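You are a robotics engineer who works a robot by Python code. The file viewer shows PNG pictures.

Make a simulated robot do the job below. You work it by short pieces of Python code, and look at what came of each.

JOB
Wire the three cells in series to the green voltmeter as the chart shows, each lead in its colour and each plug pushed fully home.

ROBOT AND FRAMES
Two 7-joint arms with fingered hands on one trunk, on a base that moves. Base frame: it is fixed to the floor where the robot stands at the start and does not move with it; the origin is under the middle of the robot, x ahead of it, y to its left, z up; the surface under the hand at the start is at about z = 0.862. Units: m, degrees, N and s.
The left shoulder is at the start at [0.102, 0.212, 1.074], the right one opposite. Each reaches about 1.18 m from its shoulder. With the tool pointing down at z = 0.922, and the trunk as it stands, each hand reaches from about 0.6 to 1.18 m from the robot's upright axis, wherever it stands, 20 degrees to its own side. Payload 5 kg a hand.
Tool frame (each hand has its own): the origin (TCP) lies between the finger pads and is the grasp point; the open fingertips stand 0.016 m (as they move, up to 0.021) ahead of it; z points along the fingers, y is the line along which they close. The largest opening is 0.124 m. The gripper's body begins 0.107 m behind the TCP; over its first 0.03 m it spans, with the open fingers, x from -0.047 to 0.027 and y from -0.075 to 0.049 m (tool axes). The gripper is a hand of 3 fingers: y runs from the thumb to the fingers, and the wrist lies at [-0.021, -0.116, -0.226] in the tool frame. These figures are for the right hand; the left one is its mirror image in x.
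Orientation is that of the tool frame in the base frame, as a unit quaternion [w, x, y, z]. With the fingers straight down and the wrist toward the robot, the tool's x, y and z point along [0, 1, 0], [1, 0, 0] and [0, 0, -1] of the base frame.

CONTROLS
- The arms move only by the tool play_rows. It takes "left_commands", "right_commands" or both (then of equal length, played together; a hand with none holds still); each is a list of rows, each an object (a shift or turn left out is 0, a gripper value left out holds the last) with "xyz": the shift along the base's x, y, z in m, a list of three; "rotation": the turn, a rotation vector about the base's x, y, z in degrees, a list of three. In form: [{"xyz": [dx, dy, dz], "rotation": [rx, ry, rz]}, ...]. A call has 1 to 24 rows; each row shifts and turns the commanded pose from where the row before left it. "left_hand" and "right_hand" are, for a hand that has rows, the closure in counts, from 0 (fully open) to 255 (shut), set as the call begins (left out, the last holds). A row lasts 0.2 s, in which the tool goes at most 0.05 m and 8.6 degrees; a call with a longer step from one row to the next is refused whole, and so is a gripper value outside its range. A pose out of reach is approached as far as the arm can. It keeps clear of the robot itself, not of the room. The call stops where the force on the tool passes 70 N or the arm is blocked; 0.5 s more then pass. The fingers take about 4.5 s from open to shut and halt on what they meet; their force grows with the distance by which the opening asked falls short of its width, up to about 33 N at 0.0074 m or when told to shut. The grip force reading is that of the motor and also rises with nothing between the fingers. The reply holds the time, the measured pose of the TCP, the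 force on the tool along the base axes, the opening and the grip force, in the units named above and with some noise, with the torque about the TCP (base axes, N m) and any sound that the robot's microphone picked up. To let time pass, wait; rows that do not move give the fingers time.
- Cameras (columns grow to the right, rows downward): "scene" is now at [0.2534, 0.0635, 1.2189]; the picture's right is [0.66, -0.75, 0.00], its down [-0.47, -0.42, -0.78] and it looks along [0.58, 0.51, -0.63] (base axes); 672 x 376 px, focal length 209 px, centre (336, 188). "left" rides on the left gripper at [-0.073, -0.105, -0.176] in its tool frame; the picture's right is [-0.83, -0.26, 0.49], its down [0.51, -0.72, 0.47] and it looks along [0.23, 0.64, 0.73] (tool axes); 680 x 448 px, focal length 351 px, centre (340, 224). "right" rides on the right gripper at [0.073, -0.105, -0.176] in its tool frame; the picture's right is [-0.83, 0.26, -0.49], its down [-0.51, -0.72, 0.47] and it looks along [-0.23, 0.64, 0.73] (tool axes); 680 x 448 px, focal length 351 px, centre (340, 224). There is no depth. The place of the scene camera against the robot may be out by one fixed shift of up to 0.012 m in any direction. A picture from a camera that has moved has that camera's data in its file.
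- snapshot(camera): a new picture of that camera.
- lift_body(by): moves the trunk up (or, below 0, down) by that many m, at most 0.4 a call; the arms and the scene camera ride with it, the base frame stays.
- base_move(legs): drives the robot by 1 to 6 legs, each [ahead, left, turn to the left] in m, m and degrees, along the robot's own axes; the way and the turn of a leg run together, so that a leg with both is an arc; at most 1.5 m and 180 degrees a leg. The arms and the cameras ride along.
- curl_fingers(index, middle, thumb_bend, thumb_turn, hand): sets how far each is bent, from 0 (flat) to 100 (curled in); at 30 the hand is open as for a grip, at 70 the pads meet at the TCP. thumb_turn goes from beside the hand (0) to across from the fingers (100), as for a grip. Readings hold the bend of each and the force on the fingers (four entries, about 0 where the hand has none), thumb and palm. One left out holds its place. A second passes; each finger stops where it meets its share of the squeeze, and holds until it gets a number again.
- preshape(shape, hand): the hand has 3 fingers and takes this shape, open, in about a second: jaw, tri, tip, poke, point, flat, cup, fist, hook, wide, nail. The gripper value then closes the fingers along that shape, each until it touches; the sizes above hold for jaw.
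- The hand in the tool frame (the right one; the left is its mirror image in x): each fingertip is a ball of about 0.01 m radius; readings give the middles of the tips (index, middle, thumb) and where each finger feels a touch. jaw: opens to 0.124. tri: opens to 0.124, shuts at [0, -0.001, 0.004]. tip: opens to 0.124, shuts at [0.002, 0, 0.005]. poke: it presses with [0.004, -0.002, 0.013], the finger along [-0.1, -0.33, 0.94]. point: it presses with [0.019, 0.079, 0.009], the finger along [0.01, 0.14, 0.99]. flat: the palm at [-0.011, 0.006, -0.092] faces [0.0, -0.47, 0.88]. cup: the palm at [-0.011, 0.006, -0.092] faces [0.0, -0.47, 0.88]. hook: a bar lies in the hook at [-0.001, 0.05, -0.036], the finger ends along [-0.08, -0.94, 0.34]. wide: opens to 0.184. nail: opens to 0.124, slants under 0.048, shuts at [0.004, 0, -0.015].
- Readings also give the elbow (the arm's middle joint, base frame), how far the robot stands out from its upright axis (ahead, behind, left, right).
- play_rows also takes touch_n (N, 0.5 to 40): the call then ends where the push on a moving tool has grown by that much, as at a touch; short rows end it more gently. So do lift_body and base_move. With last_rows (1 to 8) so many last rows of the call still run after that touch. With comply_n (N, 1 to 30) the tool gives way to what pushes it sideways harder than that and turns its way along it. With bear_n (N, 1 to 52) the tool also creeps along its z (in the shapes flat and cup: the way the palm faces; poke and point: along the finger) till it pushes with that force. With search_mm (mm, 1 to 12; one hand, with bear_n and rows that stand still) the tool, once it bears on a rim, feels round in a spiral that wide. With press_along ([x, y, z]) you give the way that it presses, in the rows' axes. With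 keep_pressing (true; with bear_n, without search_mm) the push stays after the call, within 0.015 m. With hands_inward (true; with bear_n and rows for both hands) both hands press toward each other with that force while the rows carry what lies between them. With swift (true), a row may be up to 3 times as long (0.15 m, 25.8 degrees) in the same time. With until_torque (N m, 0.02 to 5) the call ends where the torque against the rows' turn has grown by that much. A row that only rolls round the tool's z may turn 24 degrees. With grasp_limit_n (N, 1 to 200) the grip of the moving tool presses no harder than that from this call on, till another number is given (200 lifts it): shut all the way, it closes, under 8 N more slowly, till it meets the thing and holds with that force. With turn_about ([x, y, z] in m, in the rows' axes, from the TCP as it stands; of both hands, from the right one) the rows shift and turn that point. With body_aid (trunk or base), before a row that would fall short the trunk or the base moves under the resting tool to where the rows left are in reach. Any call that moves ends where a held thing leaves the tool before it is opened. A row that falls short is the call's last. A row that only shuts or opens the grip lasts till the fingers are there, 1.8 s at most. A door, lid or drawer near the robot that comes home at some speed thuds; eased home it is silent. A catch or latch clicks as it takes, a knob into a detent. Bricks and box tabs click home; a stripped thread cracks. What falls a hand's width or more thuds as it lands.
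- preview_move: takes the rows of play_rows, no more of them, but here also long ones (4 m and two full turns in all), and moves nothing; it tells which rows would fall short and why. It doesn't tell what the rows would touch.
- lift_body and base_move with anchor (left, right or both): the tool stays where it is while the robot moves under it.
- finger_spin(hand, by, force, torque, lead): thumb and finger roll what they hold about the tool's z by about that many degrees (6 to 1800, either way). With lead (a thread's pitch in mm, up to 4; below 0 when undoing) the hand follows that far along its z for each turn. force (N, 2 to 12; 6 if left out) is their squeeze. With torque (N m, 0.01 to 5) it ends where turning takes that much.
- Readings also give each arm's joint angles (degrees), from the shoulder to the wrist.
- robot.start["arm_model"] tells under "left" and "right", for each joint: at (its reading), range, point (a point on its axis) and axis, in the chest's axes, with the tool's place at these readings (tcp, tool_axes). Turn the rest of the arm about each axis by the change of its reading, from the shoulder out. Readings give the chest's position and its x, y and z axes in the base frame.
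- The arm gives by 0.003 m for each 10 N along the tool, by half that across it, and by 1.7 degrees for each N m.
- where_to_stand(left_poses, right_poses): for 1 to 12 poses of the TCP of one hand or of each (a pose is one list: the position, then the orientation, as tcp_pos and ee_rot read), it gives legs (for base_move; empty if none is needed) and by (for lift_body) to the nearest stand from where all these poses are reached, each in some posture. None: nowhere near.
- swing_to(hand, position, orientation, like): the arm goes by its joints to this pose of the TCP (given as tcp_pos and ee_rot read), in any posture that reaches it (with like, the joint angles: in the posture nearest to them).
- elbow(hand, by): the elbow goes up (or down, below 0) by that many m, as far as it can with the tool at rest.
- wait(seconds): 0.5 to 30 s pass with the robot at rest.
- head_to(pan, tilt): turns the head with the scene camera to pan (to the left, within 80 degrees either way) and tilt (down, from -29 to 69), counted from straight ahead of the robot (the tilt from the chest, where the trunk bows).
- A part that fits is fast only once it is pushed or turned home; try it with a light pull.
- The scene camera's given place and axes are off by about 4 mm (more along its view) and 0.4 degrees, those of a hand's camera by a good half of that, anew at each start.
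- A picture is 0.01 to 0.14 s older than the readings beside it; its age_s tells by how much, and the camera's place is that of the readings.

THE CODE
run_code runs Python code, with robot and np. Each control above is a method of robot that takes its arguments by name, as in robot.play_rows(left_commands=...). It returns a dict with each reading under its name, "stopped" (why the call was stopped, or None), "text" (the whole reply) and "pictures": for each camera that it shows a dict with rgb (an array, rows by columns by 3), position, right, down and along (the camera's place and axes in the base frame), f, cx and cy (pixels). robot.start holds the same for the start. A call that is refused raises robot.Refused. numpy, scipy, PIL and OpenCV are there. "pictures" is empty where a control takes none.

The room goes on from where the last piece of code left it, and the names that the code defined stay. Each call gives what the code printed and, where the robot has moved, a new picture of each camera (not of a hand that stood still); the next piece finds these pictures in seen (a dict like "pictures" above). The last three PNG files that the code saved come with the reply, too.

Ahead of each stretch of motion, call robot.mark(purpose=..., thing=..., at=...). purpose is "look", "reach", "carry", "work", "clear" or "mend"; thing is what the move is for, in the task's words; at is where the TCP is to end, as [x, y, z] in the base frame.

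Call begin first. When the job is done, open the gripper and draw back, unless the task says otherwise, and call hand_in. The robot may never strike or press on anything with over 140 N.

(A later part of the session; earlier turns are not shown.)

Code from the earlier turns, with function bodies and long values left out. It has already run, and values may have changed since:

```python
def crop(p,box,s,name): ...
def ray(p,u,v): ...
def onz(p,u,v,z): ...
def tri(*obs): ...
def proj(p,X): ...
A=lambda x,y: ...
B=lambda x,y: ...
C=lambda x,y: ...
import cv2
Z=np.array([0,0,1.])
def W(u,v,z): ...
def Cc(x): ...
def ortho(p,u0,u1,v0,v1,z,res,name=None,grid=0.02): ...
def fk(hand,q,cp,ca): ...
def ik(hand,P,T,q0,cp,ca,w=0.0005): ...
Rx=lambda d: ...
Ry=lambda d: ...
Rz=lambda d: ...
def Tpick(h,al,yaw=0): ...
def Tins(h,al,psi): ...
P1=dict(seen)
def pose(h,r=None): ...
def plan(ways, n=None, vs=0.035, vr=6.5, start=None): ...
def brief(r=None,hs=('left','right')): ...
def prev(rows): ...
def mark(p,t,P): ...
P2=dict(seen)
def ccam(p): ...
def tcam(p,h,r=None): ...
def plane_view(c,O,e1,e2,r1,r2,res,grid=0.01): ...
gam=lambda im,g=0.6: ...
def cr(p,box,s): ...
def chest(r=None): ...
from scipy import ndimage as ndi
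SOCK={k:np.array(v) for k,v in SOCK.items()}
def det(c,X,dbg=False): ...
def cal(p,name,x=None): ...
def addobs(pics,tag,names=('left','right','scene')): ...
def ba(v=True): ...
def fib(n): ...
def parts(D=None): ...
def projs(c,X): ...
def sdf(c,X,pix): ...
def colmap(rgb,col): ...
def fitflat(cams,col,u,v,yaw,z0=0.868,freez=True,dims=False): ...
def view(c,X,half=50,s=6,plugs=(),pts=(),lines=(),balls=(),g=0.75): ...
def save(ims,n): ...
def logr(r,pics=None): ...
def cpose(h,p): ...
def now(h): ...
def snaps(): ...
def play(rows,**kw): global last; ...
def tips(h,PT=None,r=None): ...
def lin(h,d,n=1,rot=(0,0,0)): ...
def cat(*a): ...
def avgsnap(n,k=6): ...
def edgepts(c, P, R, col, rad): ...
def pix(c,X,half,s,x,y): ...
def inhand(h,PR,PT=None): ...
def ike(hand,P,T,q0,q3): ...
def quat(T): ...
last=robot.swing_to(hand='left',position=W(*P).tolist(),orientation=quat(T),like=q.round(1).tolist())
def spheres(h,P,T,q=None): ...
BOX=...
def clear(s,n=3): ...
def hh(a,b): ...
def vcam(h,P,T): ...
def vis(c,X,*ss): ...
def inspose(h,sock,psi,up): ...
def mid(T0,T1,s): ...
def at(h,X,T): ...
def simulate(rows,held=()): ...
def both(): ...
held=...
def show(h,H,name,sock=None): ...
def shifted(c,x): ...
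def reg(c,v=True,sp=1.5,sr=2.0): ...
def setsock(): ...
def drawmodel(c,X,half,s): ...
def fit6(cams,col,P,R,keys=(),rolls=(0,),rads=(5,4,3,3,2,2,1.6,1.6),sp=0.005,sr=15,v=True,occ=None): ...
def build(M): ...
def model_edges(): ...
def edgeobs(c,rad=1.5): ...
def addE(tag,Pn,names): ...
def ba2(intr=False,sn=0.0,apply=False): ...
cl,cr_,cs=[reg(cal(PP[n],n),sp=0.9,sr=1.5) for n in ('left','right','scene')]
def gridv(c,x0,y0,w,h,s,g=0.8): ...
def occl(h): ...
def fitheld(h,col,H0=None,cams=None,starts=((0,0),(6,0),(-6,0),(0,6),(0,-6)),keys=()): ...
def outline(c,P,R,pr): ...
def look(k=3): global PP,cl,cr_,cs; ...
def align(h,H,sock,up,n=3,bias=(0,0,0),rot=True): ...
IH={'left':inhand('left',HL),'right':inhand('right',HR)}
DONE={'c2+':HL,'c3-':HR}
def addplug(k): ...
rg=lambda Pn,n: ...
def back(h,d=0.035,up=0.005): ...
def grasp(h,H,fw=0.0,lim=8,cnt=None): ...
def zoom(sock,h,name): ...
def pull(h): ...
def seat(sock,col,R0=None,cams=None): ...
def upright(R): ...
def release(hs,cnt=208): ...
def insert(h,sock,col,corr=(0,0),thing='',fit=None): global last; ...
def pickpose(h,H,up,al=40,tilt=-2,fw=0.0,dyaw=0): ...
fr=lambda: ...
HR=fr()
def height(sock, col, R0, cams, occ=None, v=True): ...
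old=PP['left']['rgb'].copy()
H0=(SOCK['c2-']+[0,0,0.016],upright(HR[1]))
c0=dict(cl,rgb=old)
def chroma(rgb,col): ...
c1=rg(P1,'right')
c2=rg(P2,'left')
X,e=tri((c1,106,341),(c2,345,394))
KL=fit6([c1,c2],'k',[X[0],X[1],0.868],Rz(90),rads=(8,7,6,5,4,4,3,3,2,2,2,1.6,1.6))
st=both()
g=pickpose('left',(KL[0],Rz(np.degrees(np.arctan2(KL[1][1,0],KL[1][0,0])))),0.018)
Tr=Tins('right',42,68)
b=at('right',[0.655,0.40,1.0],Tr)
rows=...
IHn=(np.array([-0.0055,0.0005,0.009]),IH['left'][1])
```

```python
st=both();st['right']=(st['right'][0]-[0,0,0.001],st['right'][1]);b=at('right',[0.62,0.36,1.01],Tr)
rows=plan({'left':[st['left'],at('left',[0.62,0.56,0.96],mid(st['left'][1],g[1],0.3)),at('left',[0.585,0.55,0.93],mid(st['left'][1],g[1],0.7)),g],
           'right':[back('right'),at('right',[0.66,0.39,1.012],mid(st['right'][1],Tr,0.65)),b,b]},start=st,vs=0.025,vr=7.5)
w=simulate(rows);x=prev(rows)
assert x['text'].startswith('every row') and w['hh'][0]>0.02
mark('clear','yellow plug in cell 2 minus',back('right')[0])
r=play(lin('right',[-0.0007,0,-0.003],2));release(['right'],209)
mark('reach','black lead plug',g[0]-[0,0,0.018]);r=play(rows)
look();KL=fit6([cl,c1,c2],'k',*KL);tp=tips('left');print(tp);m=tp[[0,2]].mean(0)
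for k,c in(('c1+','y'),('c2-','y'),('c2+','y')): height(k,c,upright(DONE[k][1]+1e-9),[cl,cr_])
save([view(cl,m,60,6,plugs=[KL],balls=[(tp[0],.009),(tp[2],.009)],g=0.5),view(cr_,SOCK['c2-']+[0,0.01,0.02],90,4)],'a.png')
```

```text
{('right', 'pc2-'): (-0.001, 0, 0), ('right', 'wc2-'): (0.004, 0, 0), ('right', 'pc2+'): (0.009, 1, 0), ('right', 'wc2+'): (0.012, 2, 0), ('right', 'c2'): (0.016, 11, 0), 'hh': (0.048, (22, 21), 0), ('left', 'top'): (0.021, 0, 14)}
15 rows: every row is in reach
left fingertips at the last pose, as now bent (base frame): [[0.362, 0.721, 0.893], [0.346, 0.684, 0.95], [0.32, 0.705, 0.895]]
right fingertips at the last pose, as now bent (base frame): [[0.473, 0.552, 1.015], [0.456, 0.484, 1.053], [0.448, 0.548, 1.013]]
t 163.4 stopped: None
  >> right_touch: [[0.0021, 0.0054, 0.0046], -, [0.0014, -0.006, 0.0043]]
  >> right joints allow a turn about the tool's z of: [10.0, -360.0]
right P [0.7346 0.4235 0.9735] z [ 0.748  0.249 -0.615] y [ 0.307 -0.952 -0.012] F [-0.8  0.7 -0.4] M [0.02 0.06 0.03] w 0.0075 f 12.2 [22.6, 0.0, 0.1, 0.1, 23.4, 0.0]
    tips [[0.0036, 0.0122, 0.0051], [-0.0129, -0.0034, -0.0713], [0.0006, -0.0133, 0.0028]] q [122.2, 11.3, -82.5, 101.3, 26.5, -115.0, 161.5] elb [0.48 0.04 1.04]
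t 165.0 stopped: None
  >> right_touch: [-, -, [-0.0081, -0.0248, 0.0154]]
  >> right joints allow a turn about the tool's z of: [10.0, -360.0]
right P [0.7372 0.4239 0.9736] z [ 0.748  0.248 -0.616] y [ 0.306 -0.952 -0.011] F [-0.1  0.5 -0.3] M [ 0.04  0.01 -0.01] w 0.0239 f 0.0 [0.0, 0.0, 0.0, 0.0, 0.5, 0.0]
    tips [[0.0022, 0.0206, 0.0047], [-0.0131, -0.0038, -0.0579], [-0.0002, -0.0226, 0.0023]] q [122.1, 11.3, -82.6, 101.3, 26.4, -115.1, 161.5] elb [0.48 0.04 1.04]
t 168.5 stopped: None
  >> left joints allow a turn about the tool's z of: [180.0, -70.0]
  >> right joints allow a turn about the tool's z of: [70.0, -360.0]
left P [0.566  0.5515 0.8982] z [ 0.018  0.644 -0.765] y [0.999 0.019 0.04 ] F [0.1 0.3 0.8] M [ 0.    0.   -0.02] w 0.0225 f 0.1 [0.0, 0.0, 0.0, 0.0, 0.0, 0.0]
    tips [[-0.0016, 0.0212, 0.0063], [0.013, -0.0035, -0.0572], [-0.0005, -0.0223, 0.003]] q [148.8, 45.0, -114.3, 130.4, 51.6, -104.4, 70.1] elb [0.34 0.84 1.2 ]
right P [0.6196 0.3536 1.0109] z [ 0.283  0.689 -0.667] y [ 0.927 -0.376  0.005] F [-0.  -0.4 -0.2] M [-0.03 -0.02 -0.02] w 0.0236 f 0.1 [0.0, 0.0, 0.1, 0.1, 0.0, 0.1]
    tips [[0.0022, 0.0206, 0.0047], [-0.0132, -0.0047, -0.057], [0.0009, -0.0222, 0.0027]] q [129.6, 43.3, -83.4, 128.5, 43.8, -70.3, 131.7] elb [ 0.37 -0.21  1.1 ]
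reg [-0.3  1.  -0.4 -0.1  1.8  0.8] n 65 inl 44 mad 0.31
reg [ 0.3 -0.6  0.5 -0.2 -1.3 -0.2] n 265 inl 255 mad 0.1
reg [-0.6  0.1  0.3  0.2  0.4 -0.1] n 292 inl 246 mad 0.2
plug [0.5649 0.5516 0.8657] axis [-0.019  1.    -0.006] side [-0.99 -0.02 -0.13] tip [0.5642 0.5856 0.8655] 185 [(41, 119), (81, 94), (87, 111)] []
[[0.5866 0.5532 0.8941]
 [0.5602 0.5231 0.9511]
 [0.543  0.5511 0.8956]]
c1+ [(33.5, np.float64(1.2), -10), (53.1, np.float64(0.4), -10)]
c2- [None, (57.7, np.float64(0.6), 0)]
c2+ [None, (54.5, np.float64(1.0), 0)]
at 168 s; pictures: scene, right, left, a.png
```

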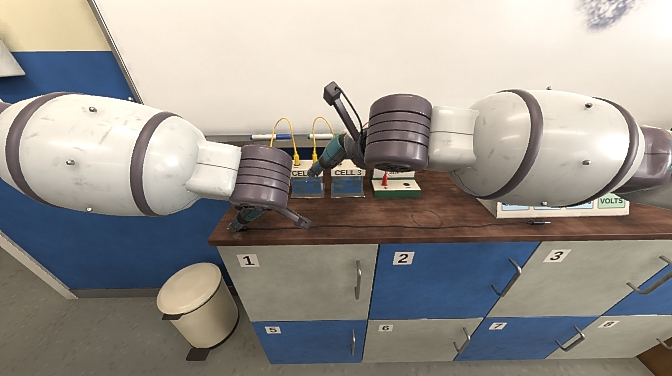

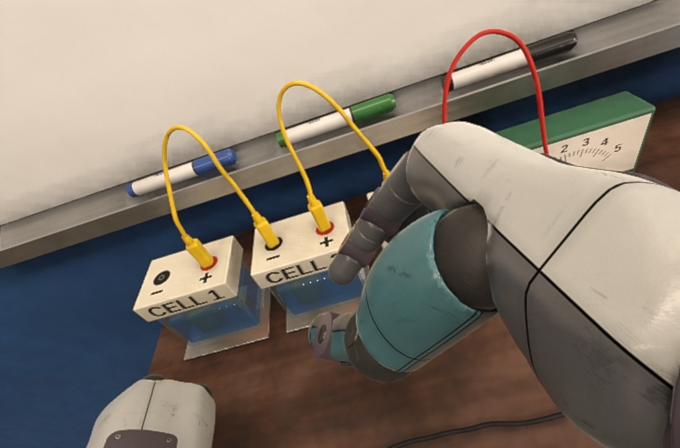

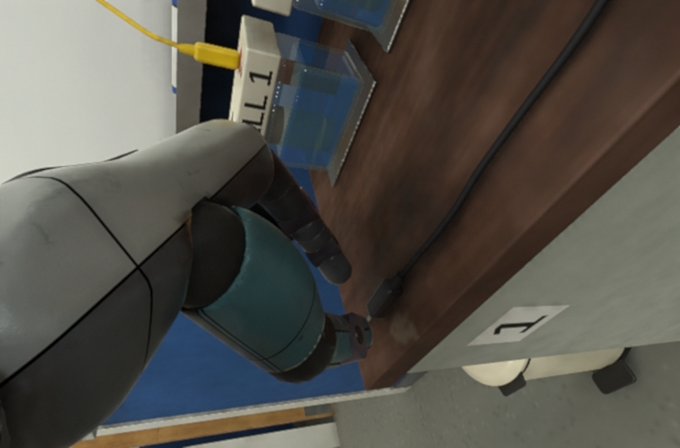

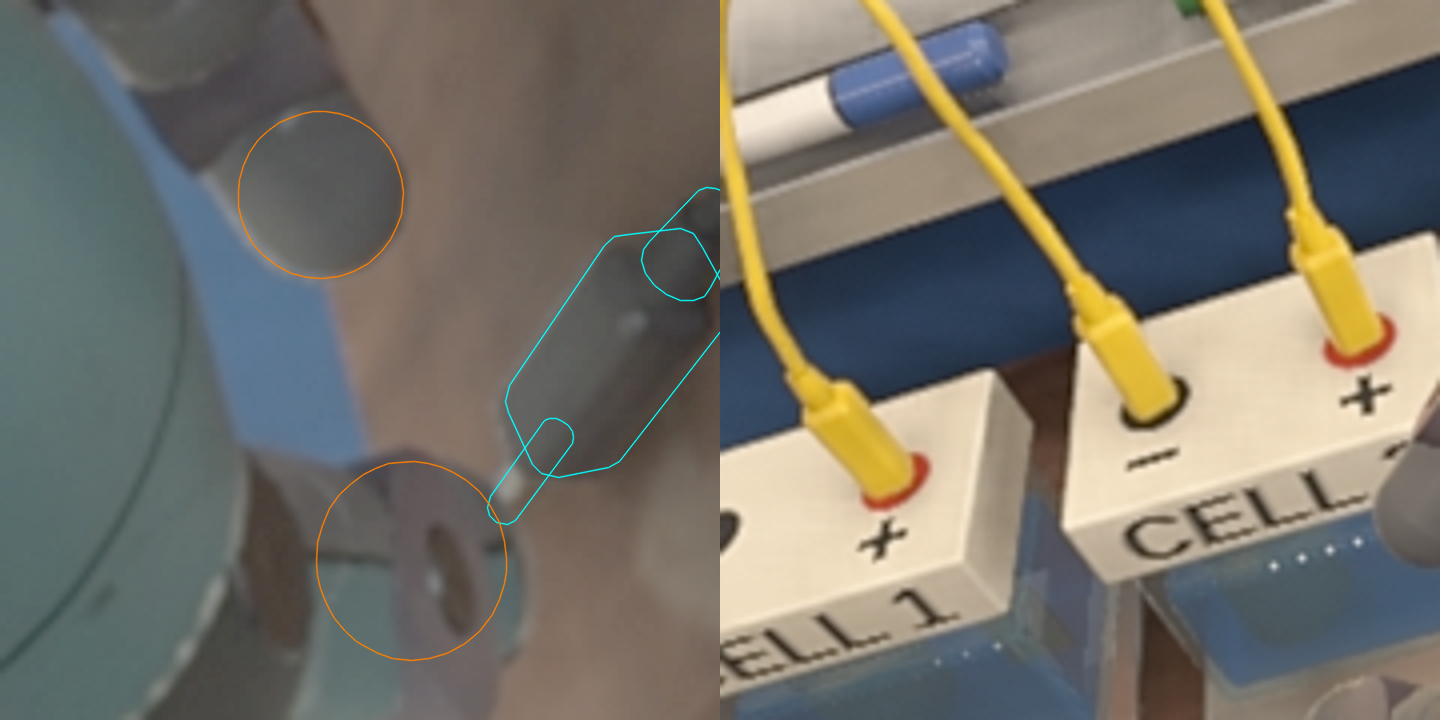

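```python
import inspect
look()
save([cl['rgb'],cr_['rgb']],'a.png')
save([view(cl,KL[0],50,7,plugs=[KL])],'b.png')
save([cv2.resize(cs['rgb'],None,fx=2,fy=2,interpolation=cv2.INTER_CUBIC)],'c.png')
print(tips('left'))
```

```text
reg [-0.2  0.7 -0.4 -0.2  2.   0.6] n 74 inl 53 mad 0.36
reg [ 0.3 -0.6  0.5 -0.2 -1.2 -0.2] n 265 inl 254 mad 0.1
reg [-0.6  0.1  0.3  0.2  0.4 -0.1] n 292 inl 246 mad 0.2
[[0.5866 0.5532 0.8941]
 [0.5602 0.5231 0.9511]
 [0.543  0.5511 0.8956]]
at 168 s; pictures: a.png, b.png, c.png
```

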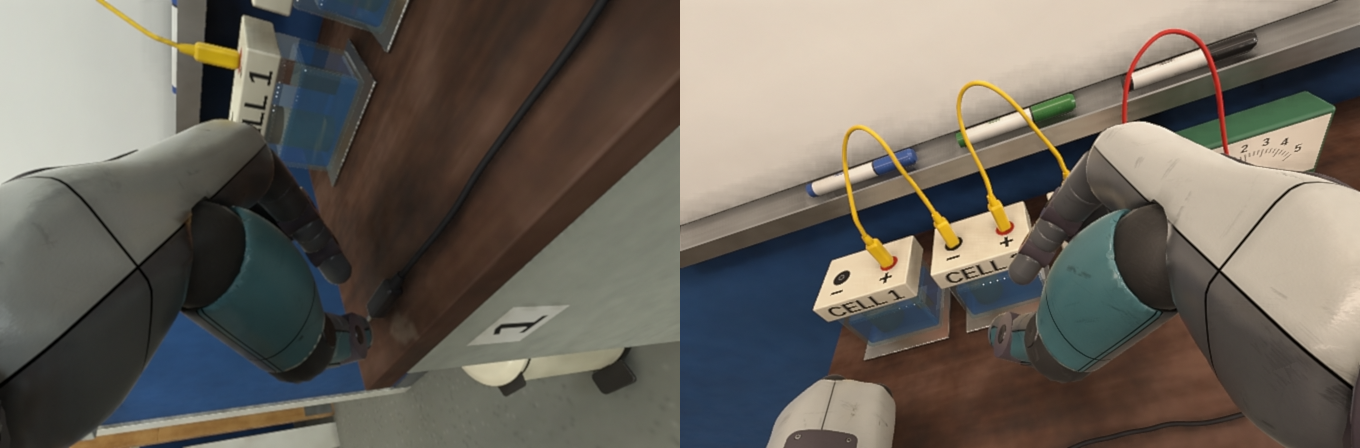

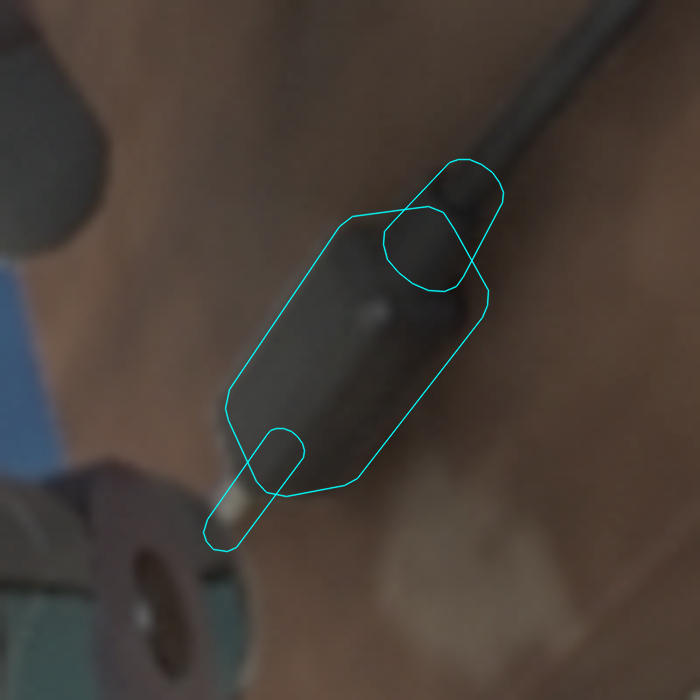

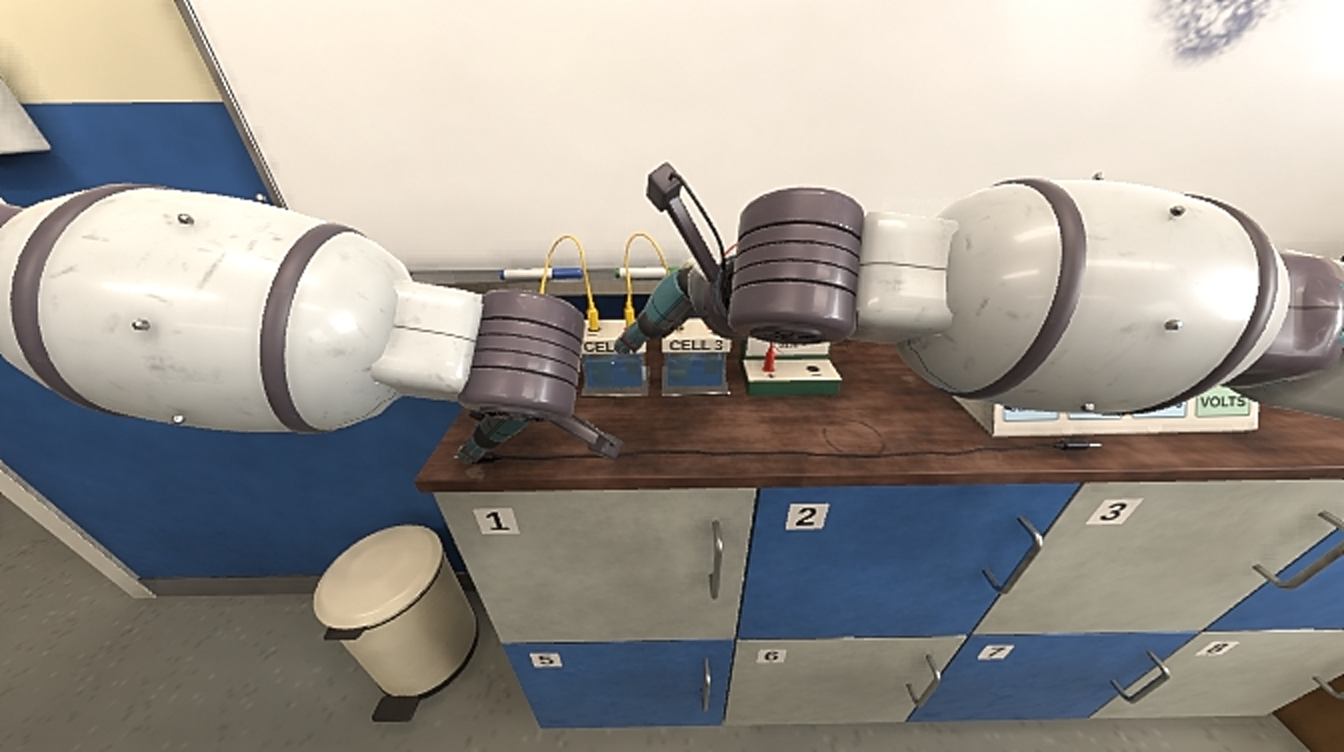

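```python
KL=(np.array([0.5652,0.5516,0.868]),KL[1])
P,T=now('left');mark('reach','black lead, left plug',P+[0,0,-0.02])
r=grasp('left',KL)
look()
print(inhand('left',KL))
save([view(cl,KL[0],50,7,plugs=[KL]),view(cl,KL[0],50,7)],'b.png')
```

```text
d [ 0.0004 -0.0005 -0.0138]
t 170.8 stopped: stopped in row 9 (left hand): the force on the tool changed by as much as was asked; the commanded pose now lies on the row's line, as far along as the tool got
  >> left_touch: [-, -, [-0.0046, -0.0267, 0.016]]
  >> left joints allow a turn about the tool's z of: [180.0, -70.0]
  >> stopped in row 9 (left hand): the force on the tool changed by as much as was asked; the commanded pose now lies on the row's line, as far along as the tool got
left P [0.5667 0.5482 0.8785] z [ 0.017  0.643 -0.765] y [0.999 0.02  0.038] F [0.6 0.1 0.4] M [0.02 0.02 0.01] w 0.0226 f 0.2 [0.0, 0.0, 0.0, 0.1, 0.3, 0.1]
    tips [[-0.0016, 0.0212, 0.0063], [0.013, -0.0035, -0.0572], [-0.0005, -0.0223, 0.003]] q [147.6, 44.4, -115.8, 130.2, 50.1, -103.7, 71.6] elb [0.35 0.83 1.19]
[[0.5866 0.5518 0.8739]
 [0.5431 0.5497 0.8754]]
t 173.9 stopped: None
  >> left_mean force: [0.21, 0.82, 3.08]
  >> left_touch: [[-0.0027, 0.007, 0.0079], -, [-0.0015, -0.0085, 0.0053]]
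  >> right_mean force: [-0.05, 0.27, 0.0]
  >> left joints allow a turn about the tool's z of: [180.0, -70.0]
left P [0.5667 0.5485 0.8787] z [ 0.018  0.642 -0.766] y [0.999 0.02  0.04 ] F [ 0.1 -0.9  2.7] M [ 0.   -0.08 -0.02] w 0.0062 f 4.1 [5.2, 0.0, 0.0, 0.0, 3.7, 0.0]
    tips [[-0.0026, 0.0119, 0.0063], [0.0133, -0.0032, -0.07], [0.0, -0.0169, 0.0039]] q [147.6, 44.6, -115.7, 130.3, 49.9, -103.7, 71.6] elb [0.35 0.83 1.19]
[[0.5775 0.5512 0.8731]
 [0.5486 0.5511 0.8754]]
reg [ 0.1 -0.3 -1.1 -0.5  0.2 -0.3] n 59 inl 31 mad 0.44
reg [-0.2 -1.4  0.3 -0.1 -0.8 -0.1] n 265 inl 258 mad 0.1
reg [-0.3 -0.   0.1  0.5  0.3 -0.2] n 271 inl 237 mad 0.17
(array([-0.0051, -0.0006,  0.0102]), array([[ 0.7625, -0.059 ,  0.6442],
       [ 0.0001, -0.9958, -0.0913],
       [ 0.6469,  0.0696, -0.7594]]))
at 174 s; pictures: scene, left, b.png
```

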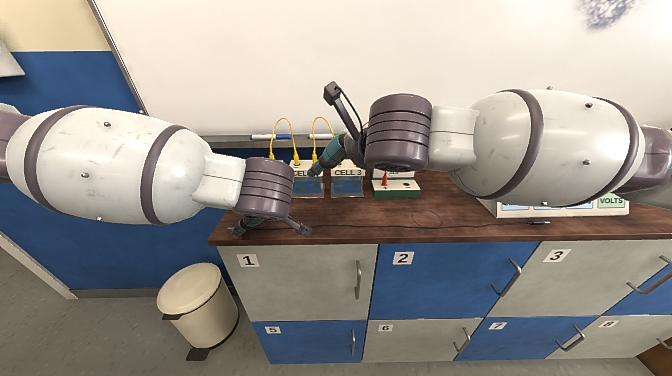

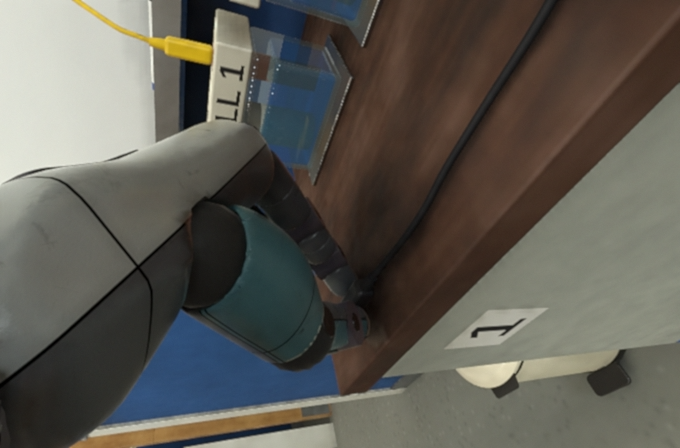

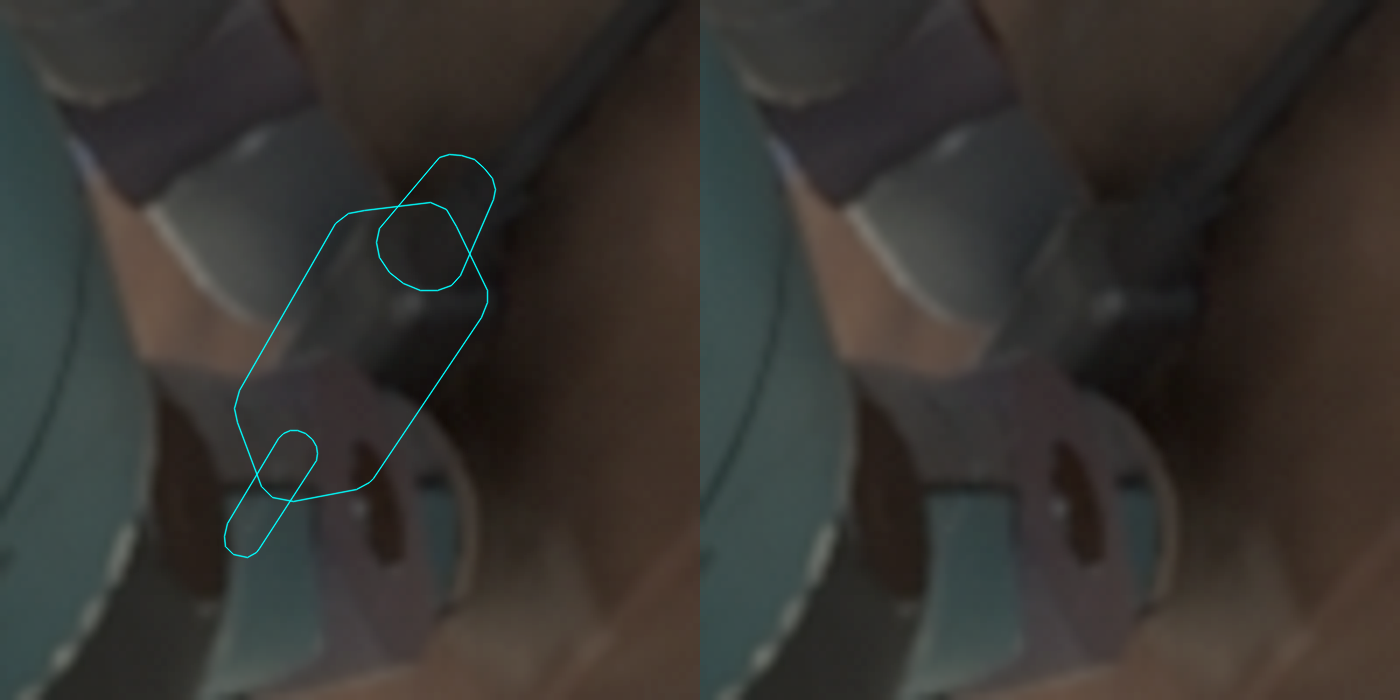

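```python
IH['left']=(np.array([-0.0052,-0.0005,0.0095]),inhand('left',(KL[0],np.array([[-0.0194,-0.9998,0],[0.9998,-0.0194,0],[0,0,1]])))[1])
P,T=now('left')
for psi in (60,65,70):
    P1,T1=inspose('left','c1-',psi,0.010)
    ways={'left':[(P+[0,0,0.025],T),(np.array([0.62,0.565,0.975]),mid(T,T1,0.45)),(P1+[-0.035,0.005,0.03],mid(T,T1,0.93)),(P1,T1)]}
    rows=plan(ways,start=both(),vs=0.025,vr=7)
    print(psi,P1);simulate(rows,held=('left',));prev(rows)
    cp,ca=chest();print(ik('left',P1,T1,np.array(last['left_joint angles']),cp,ca))
```

```text
60 [0.737  0.5614 1.0036]
{('left', 'top'): (0.015, 0, 0), 'hh': (0.063, (21, 22), 1), ('left', 'c1'): (0.011, 30, 16)}
17 rows: every row is in reach
left fingertips at the last pose, as now bent (base frame): [[0.513, 0.787, 1.001], [0.45, 0.82, 1.037], [0.491, 0.767, 1.0]]
(array([ 98.9859,  64.0766, -48.6314, 114.117 ,  55.1946, -57.6574,  97.148 ]), np.float64(0.00011840089249298336), np.float64(29.88297456767647))
65 [0.7379 0.5618 1.0036]
{('left', 'top'): (0.015, 0, 0), 'hh': (0.063, (21, 22), 1), ('left', 'c1'): (0.011, 30, 16)}
17 rows: every row is in reach
left fingertips at the last pose, as now bent (base frame): [[0.514, 0.787, 1.001], [0.454, 0.825, 1.038], [0.491, 0.769, 1.0]]
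(array([ 99.4065,  64.6029, -49.0015, 111.7816,  61.5968, -53.9953,  89.4827]), np.float64(0.0002771267312792332), np.float64(32.218377865781974))
70 [0.7387 0.5621 1.0036]
{('left', 'top'): (0.016, 0, 0), 'hh': (0.063, (21, 22), 1), ('left', 'c1'): (0.011, 30, 15)}
16 rows: every row is in reach
left fingertips at the last pose, as now bent (base frame): [[0.514, 0.786, 1.001], [0.459, 0.829, 1.037], [0.49, 0.77, 1.0]]
(array([ 99.8665,  64.7233, -49.3111, 109.1869,  68.6459, -51.3438,  80.947 ]), np.float64(0.0002487209434813455), np.float64(34.81312514862711))
at 174 s; pictures: scene
```

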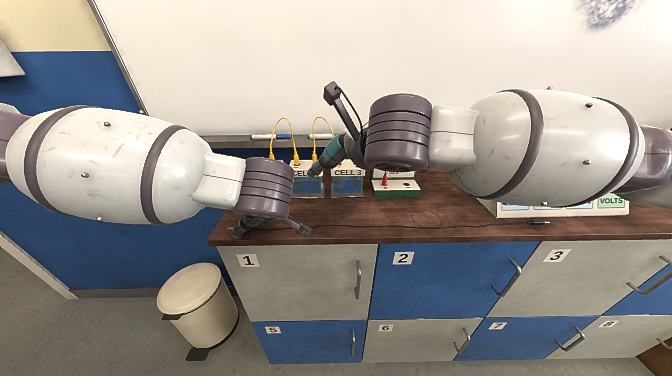

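```python
P,T=now('left');P1,T1=inspose('left','c1-',69,0.009)
ways={'left':[(P+[0,0,0.025],T),(np.array([0.62,0.565,0.975]),mid(T,T1,0.45)),(P1+[-0.035,0.005,0.03],mid(T,T1,0.93)),(P1,T1)]}
rows=plan(ways,start=both(),vs=0.022,vr=6.5)
mark('carry','black lead, left plug to cell 1 minus',P1)
r=play(rows,grasp_limit_n=20)
look(4)
H=fitheld('left','k');print(held('left')[0])
show('left',H,'a.png','c1-');zoom('c1-','left','b.png')
save([cv2.resize(cs['rgb'],None,fx=2,fy=2,interpolation=cv2.INTER_CUBIC)],'c.png')
```

```text
t 178.0 stopped: None
  >> left_touch: [[-0.003, 0.0042, 0.0052], -, [-0.002, -0.0077, 0.0055]]
  >> left joints allow a turn about the tool's z of: [20.0, -150.0]
left P [0.7407 0.5636 1.0018] z [ 0.27  -0.719 -0.641] y [ 0.936  0.353 -0.001] F [ 0.1 -0.1 -1.2] M [0.01 0.02 0.01] w 0.0069 f 9.1 [8.5, 0.1, 0.0, 0.0, 8.6, 0.0]
    tips [[-0.0027, 0.0108, 0.0054], [0.0117, -0.0033, -0.0714], [-0.0006, -0.0159, 0.0032]] q [136.3, 69.3, -95.1, 109.4, 71.8, -36.4, 90.1] elb [0.21 0.96 1.11]
reg [-0.4  0.9 -0.2 -0.5 -1.8  1.2] n 296 inl 276 mad 0.18
reg [-0.1 -1.3  0.4 -0.5 -0.5 -0.2] n 258 inl 247 mad 0.1
reg [-0.5  0.2  0.1  0.4  0.2 -0.2] n 381 inl 333 mad 0.19
left plug [0.7434 0.552  1.0007] axis [ 0.022  0.04  -0.999] side [-0.87 -0.49 -0.04] tip [0.7442 0.5533 0.9667] 59 [(27, 120), (41, 96)] []
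left plug [0.7433 0.5519 1.0005] axis [ 0.012  0.032 -0.999] side [-0.88 -0.47 -0.03] tip [0.7437 0.553  0.9665] 58 [(26, 120), (39, 95)] []
left plug [0.7433 0.5519 1.0006] axis [ 0.016  0.037 -0.999] side [-0.87 -0.49 -0.03] tip [0.7439 0.5532 0.9667] 58 [(27, 120), (41, 96)] []
[0.7438 0.5523 0.9989]
at 179 s; pictures: scene, left, a.png, b.png, c.png
```

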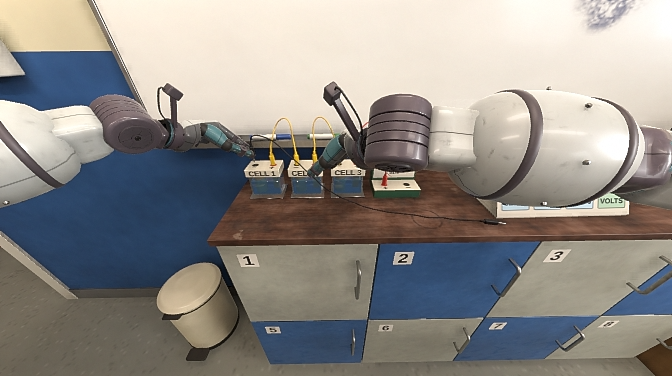

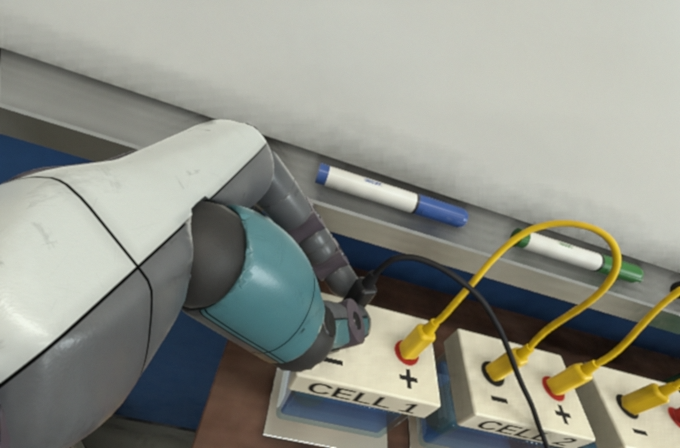

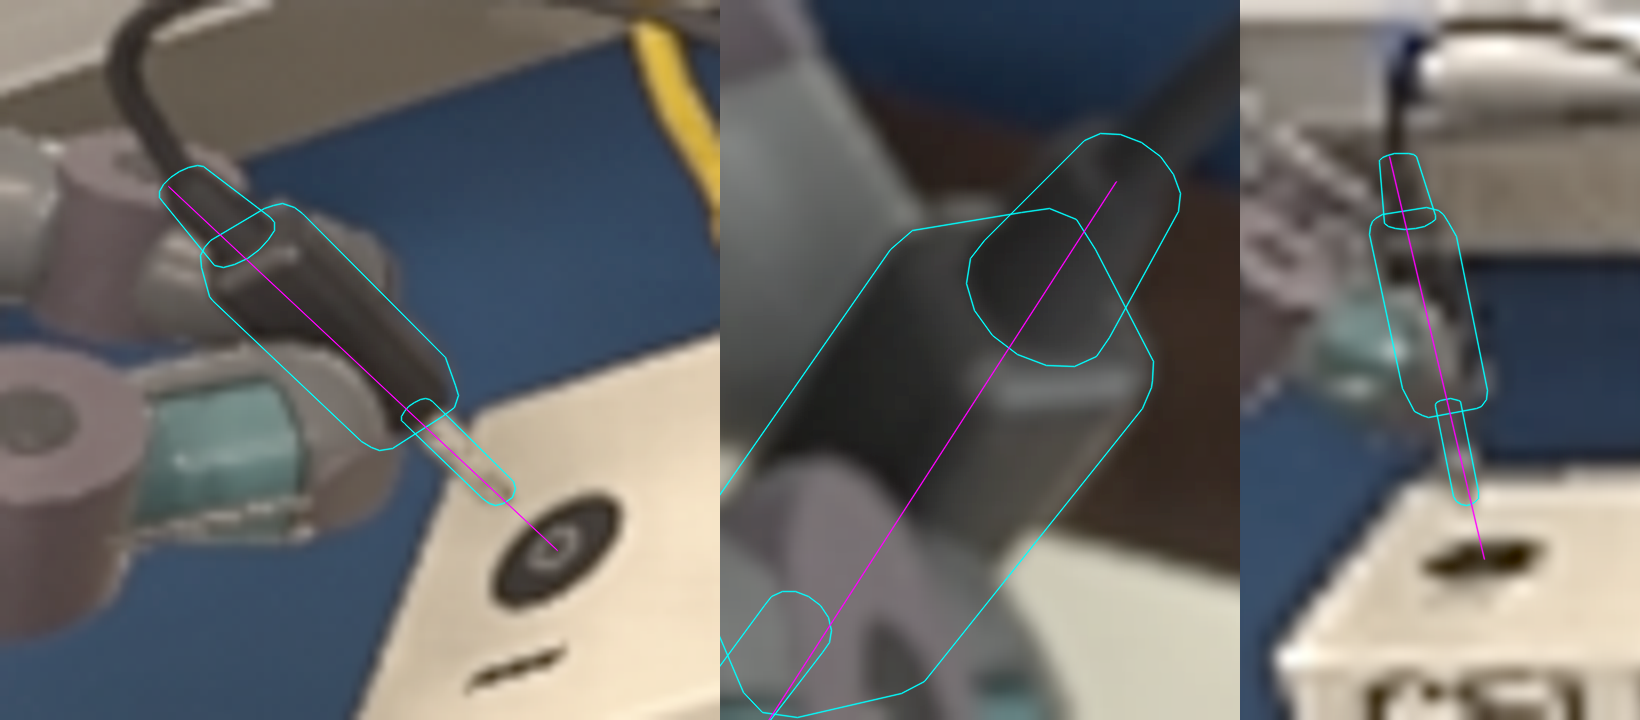

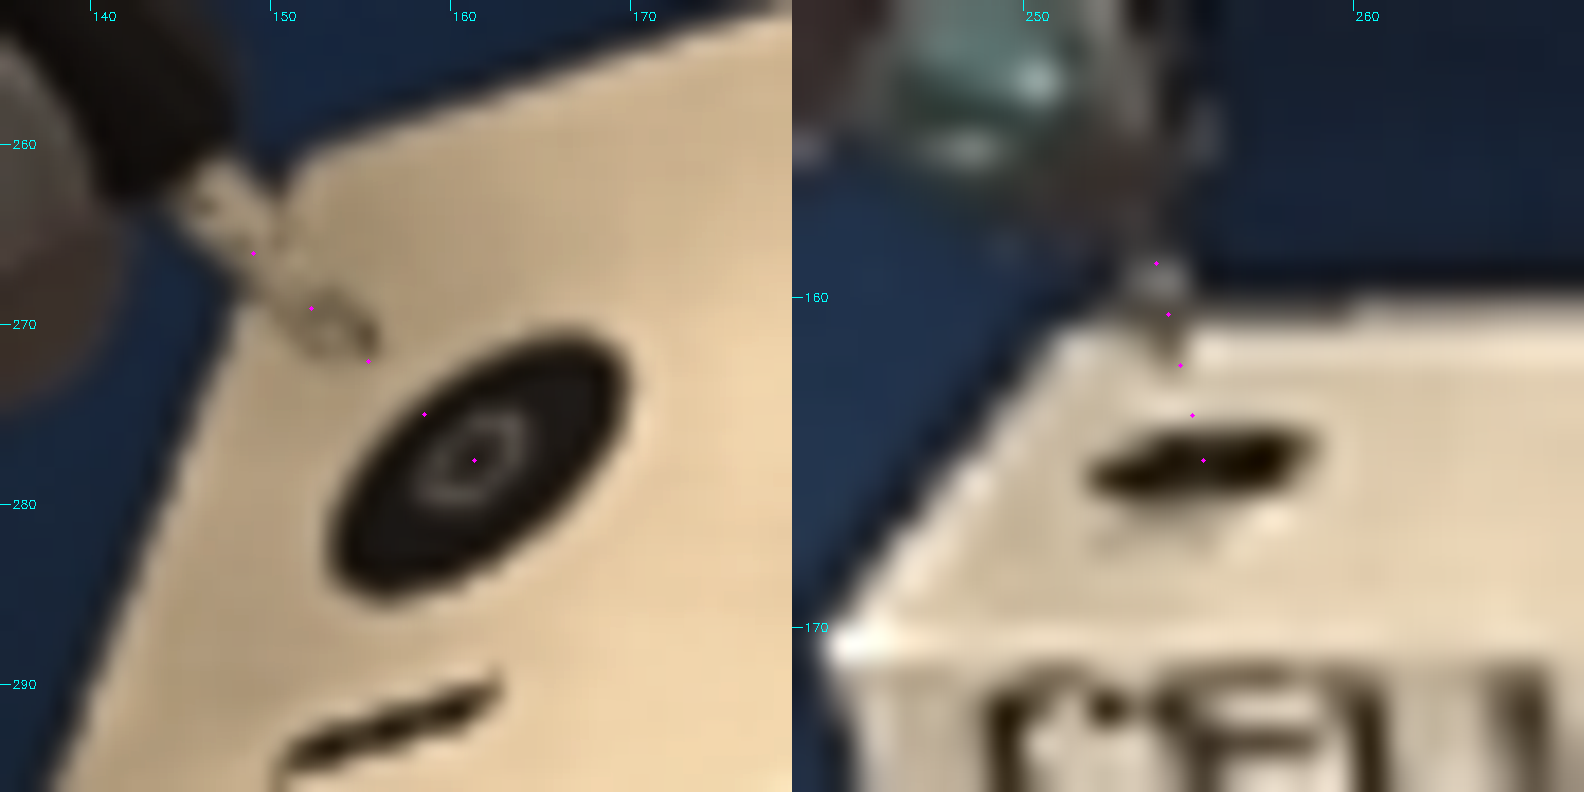

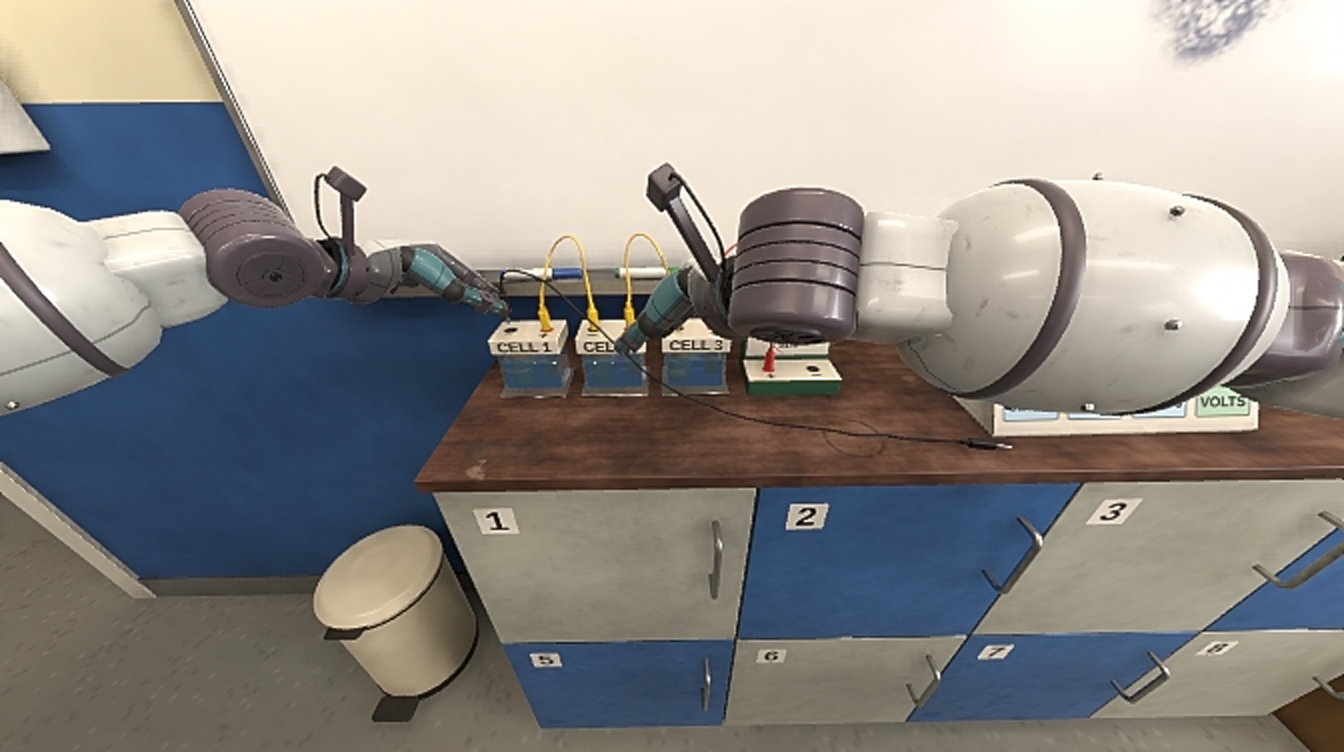

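```python
HK=H
def onz(c,u,v,z):
    o,d=ray(c,u,v);return o+d*(z-o[2])/d[2]
look(6)
save([gridv(cs,460,190,60,45,20,0.7)],'a.png')
print(BOX)
for uv in ((486,221),(498,222.3),(506,223.3)): print(onz(cs,*uv,0.868))
print(onz(cs,497,218,0.862),onz(cs,476,199,0.862))
```

```text
reg [-0.4  0.9 -0.1 -0.4 -1.5  1.3] n 295 inl 274 mad 0.19
reg [-0.2 -1.2  0.4 -0.5 -0.6 -0.3] n 257 inl 248 mad 0.1
reg [-0.5  0.2  0.1  0.4  0.2 -0.3] n 380 inl 330 mad 0.2
{'c1': ((0.709, 0.476, 0.86), (0.776, 0.576, 0.956)), 'c2': ((0.71, 0.351, 0.86), (0.777, 0.451, 0.956)), 'c3': ((0.711, 0.226, 0.86), (0.778, 0.326, 0.956)), 'm': ((0.699, 0.06, 0.86), (0.79, 0.191, 0.8905)), 'mp': ((0.757, 0.06, 0.86), (0.792, 0.191, 0.968)), 'tray': ((0.81, -1, 0.985), (0.9, 0.95, 1.02)), 'wall': ((0.88, -2, 0), (1, 3, 3)), 'top': ((0.535, -1, 0), (0.9, 0.607, 0.862)), 'chart1': ((0.608, -0.49, 0.86), (0.78, -0.113, 0.91)), 'chart2': ((0.635, -0.49, 0.86), (0.78, -0.113, 0.97)), 'chart3': ((0.665, -0.49, 0.86), (0.78, -0.113, 1.03)), 'chart4': ((0.695, -0.49, 0.86), (0.78, -0.113, 1.09)), 'pc2+': (array([0.7366, 0.366 , 0.9575]), array([0.7506, 0.38  , 0.9905])), 'wc2+': (array([0.7406, 0.37  , 0.9575]), array([0.7466, 0.376 , 1.0675])), 'pc3-': (array([0.7372, 0.295 , 0.9575]), array([0.7512, 0.309 , 0.9905])), 'wc3-': (array([0.7412, 0.299 , 0.9575]), array([0.7472, 0.305 , 1.0675])), 'pc3+': (array([0.7377, 0.2411, 0.9575]), array([0.7517, 0.2551, 0.9905])), 'wc3+': (array([0.7417, 0.2451, 0.9575]), array([0.7477, 0.2511, 1.0675])), 'pv+': (array([0.7234, 0.1533, 0.8916]), array([0.7374, 0.1673, 0.9246])), 'wv+': (array([0.7274, 0.1573, 0.8916]), array([0.7334, 0.1633, 1.0016])), 'pc1+': (array([0.7354, 0.4909, 0.9575]), array([0.7494, 0.5049, 0.9905])), 'wc1+': (array([0.7394, 0.4949, 0.9575]), array([0.7454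, 0.5009, 1.0675])), 'pc2-': (array([0.7361, 0.4199, 0.9575]), array([0.7501, 0.4339, 0.9905])), 'wc2-': (array([0.7401, 0.4239, 0.9575]), array([0.7461, 0.4299, 1.0675]))}
[ 0.5855 -0.0782  0.868 ]
[ 0.5802 -0.1058  0.868 ]
[ 0.5762 -0.1236  0.868 ]
[ 0.6038 -0.121   0.862 ] [ 0.6916 -0.1144  0.862 ]
at 179 s; pictures: a.png
```

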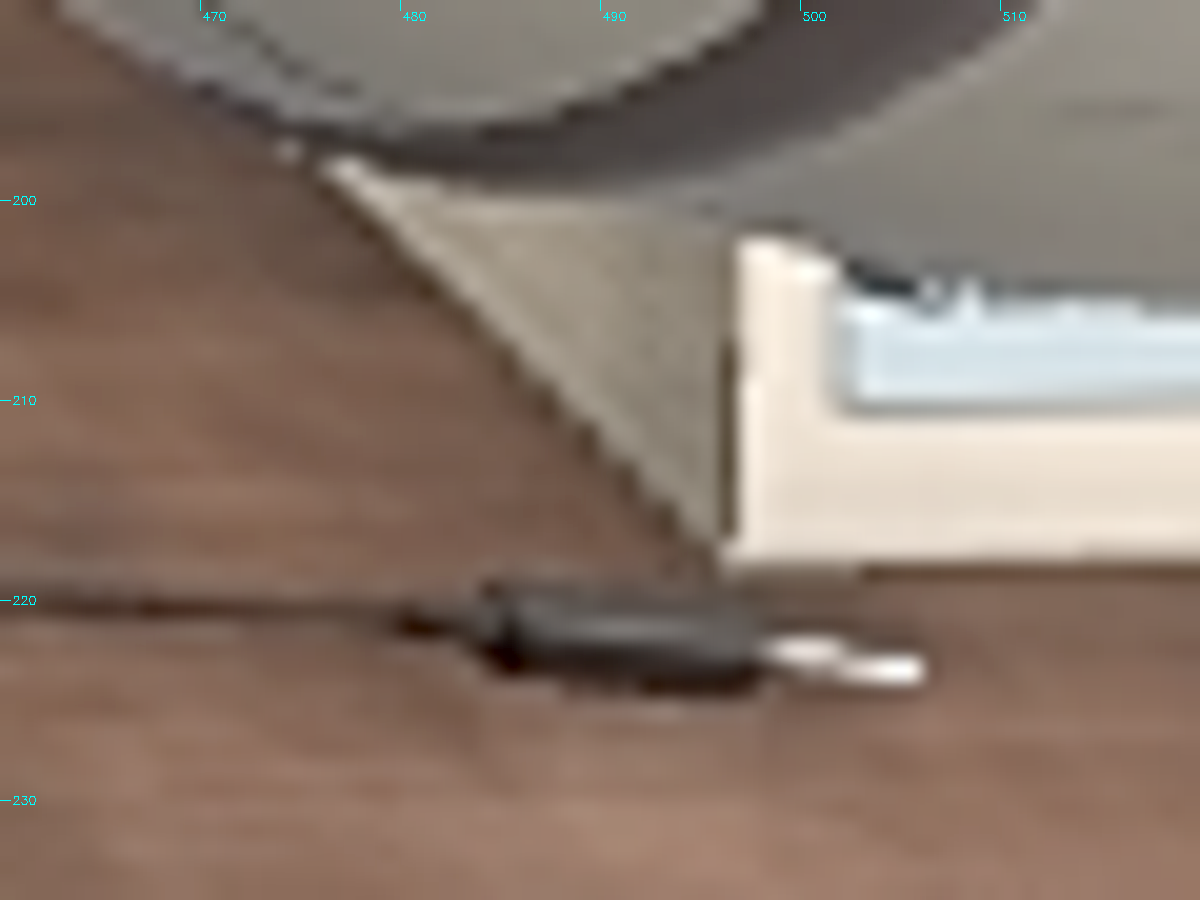

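```python
A,B=onz(cs,484.5,221.3,0.868),onz(cs,506,223.3,0.868);a=(B-A)/np.linalg.norm(B-A);print(A,B,np.linalg.norm(B-A))
KR=((A+a*0.016+B-a*0.034)/2,np.c_[a,np.cross(Z,a),Z]);print(KR[0],a)
Pk,Tk=pickpose('right',KR,0.0)
cp,ca=chest();q=ik('right',Pk,Tk,np.array(last['right_joint angles']),cp,ca);print(q)
print(clear(spheres('right',Pk,Tk,q[0]),6))
print(onz(cs,496.2,218.6,0.862))
# pin
H=fitheld('left','k',H0=HK)
print(tri((cr_,154.8,271.0),(cs,254.4,162.2)), tri((cr_,161.2,277.5),(cs,255.4,165.0)))
save([gridv(cr_,105,225,70,65,14,0.6),gridv(cl,335,262,50,65,14,0.6)],'a.png')
```

```text
[ 0.5844 -0.0736  0.868 ] [ 0.5762 -0.1236  0.868 ] 0.0506611256850896
[ 0.5817 -0.0897  0.868 ] [-0.1619 -0.9868  0.    ]
right yaw -9.3 pitch -0.0
(array([ 127.2781,   63.3294,  -92.5464,  126.0316,   37.5701, -105.8221,   51.5767]), np.float64(0.0005159780512497249), np.float64(9.177932311226343))
[(0.003, 'top', 0), (0.015, 'chart1', 0), (0.031, 'chart2', 1), (0.051, 'chart3', 3), (0.073, 'chart4', 3), (0.105, 'm', 5)]
[ 0.6014 -0.1173  0.862 ]
left plug [0.7436 0.5522 1.0007] axis [ 0.038  0.054 -0.998] side [-0.85 -0.52 -0.06] tip [0.7449 0.554  0.9667] 60 [(27, 119), (40, 95)] []
left plug [0.7435 0.5521 1.0007] axis [ 0.033  0.052 -0.998] side [-0.85 -0.52 -0.06] tip [0.7447 0.5539 0.9667] 60 [(28, 120), (40, 95)] []
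left plug [0.7435 0.5521 1.0007] axis [ 0.029  0.045 -0.999] side [-0.84 -0.54 -0.05] tip [0.7445 0.5536 0.9668] 60 [(28, 119), (39, 95)] []
(array([0.7457, 0.5548, 0.9656]), [0.0003, 0.0003]) (array([0.7424, 0.5522, 0.9577]), [0.0001, 0.0001])
at 179 s; pictures: a.png
```

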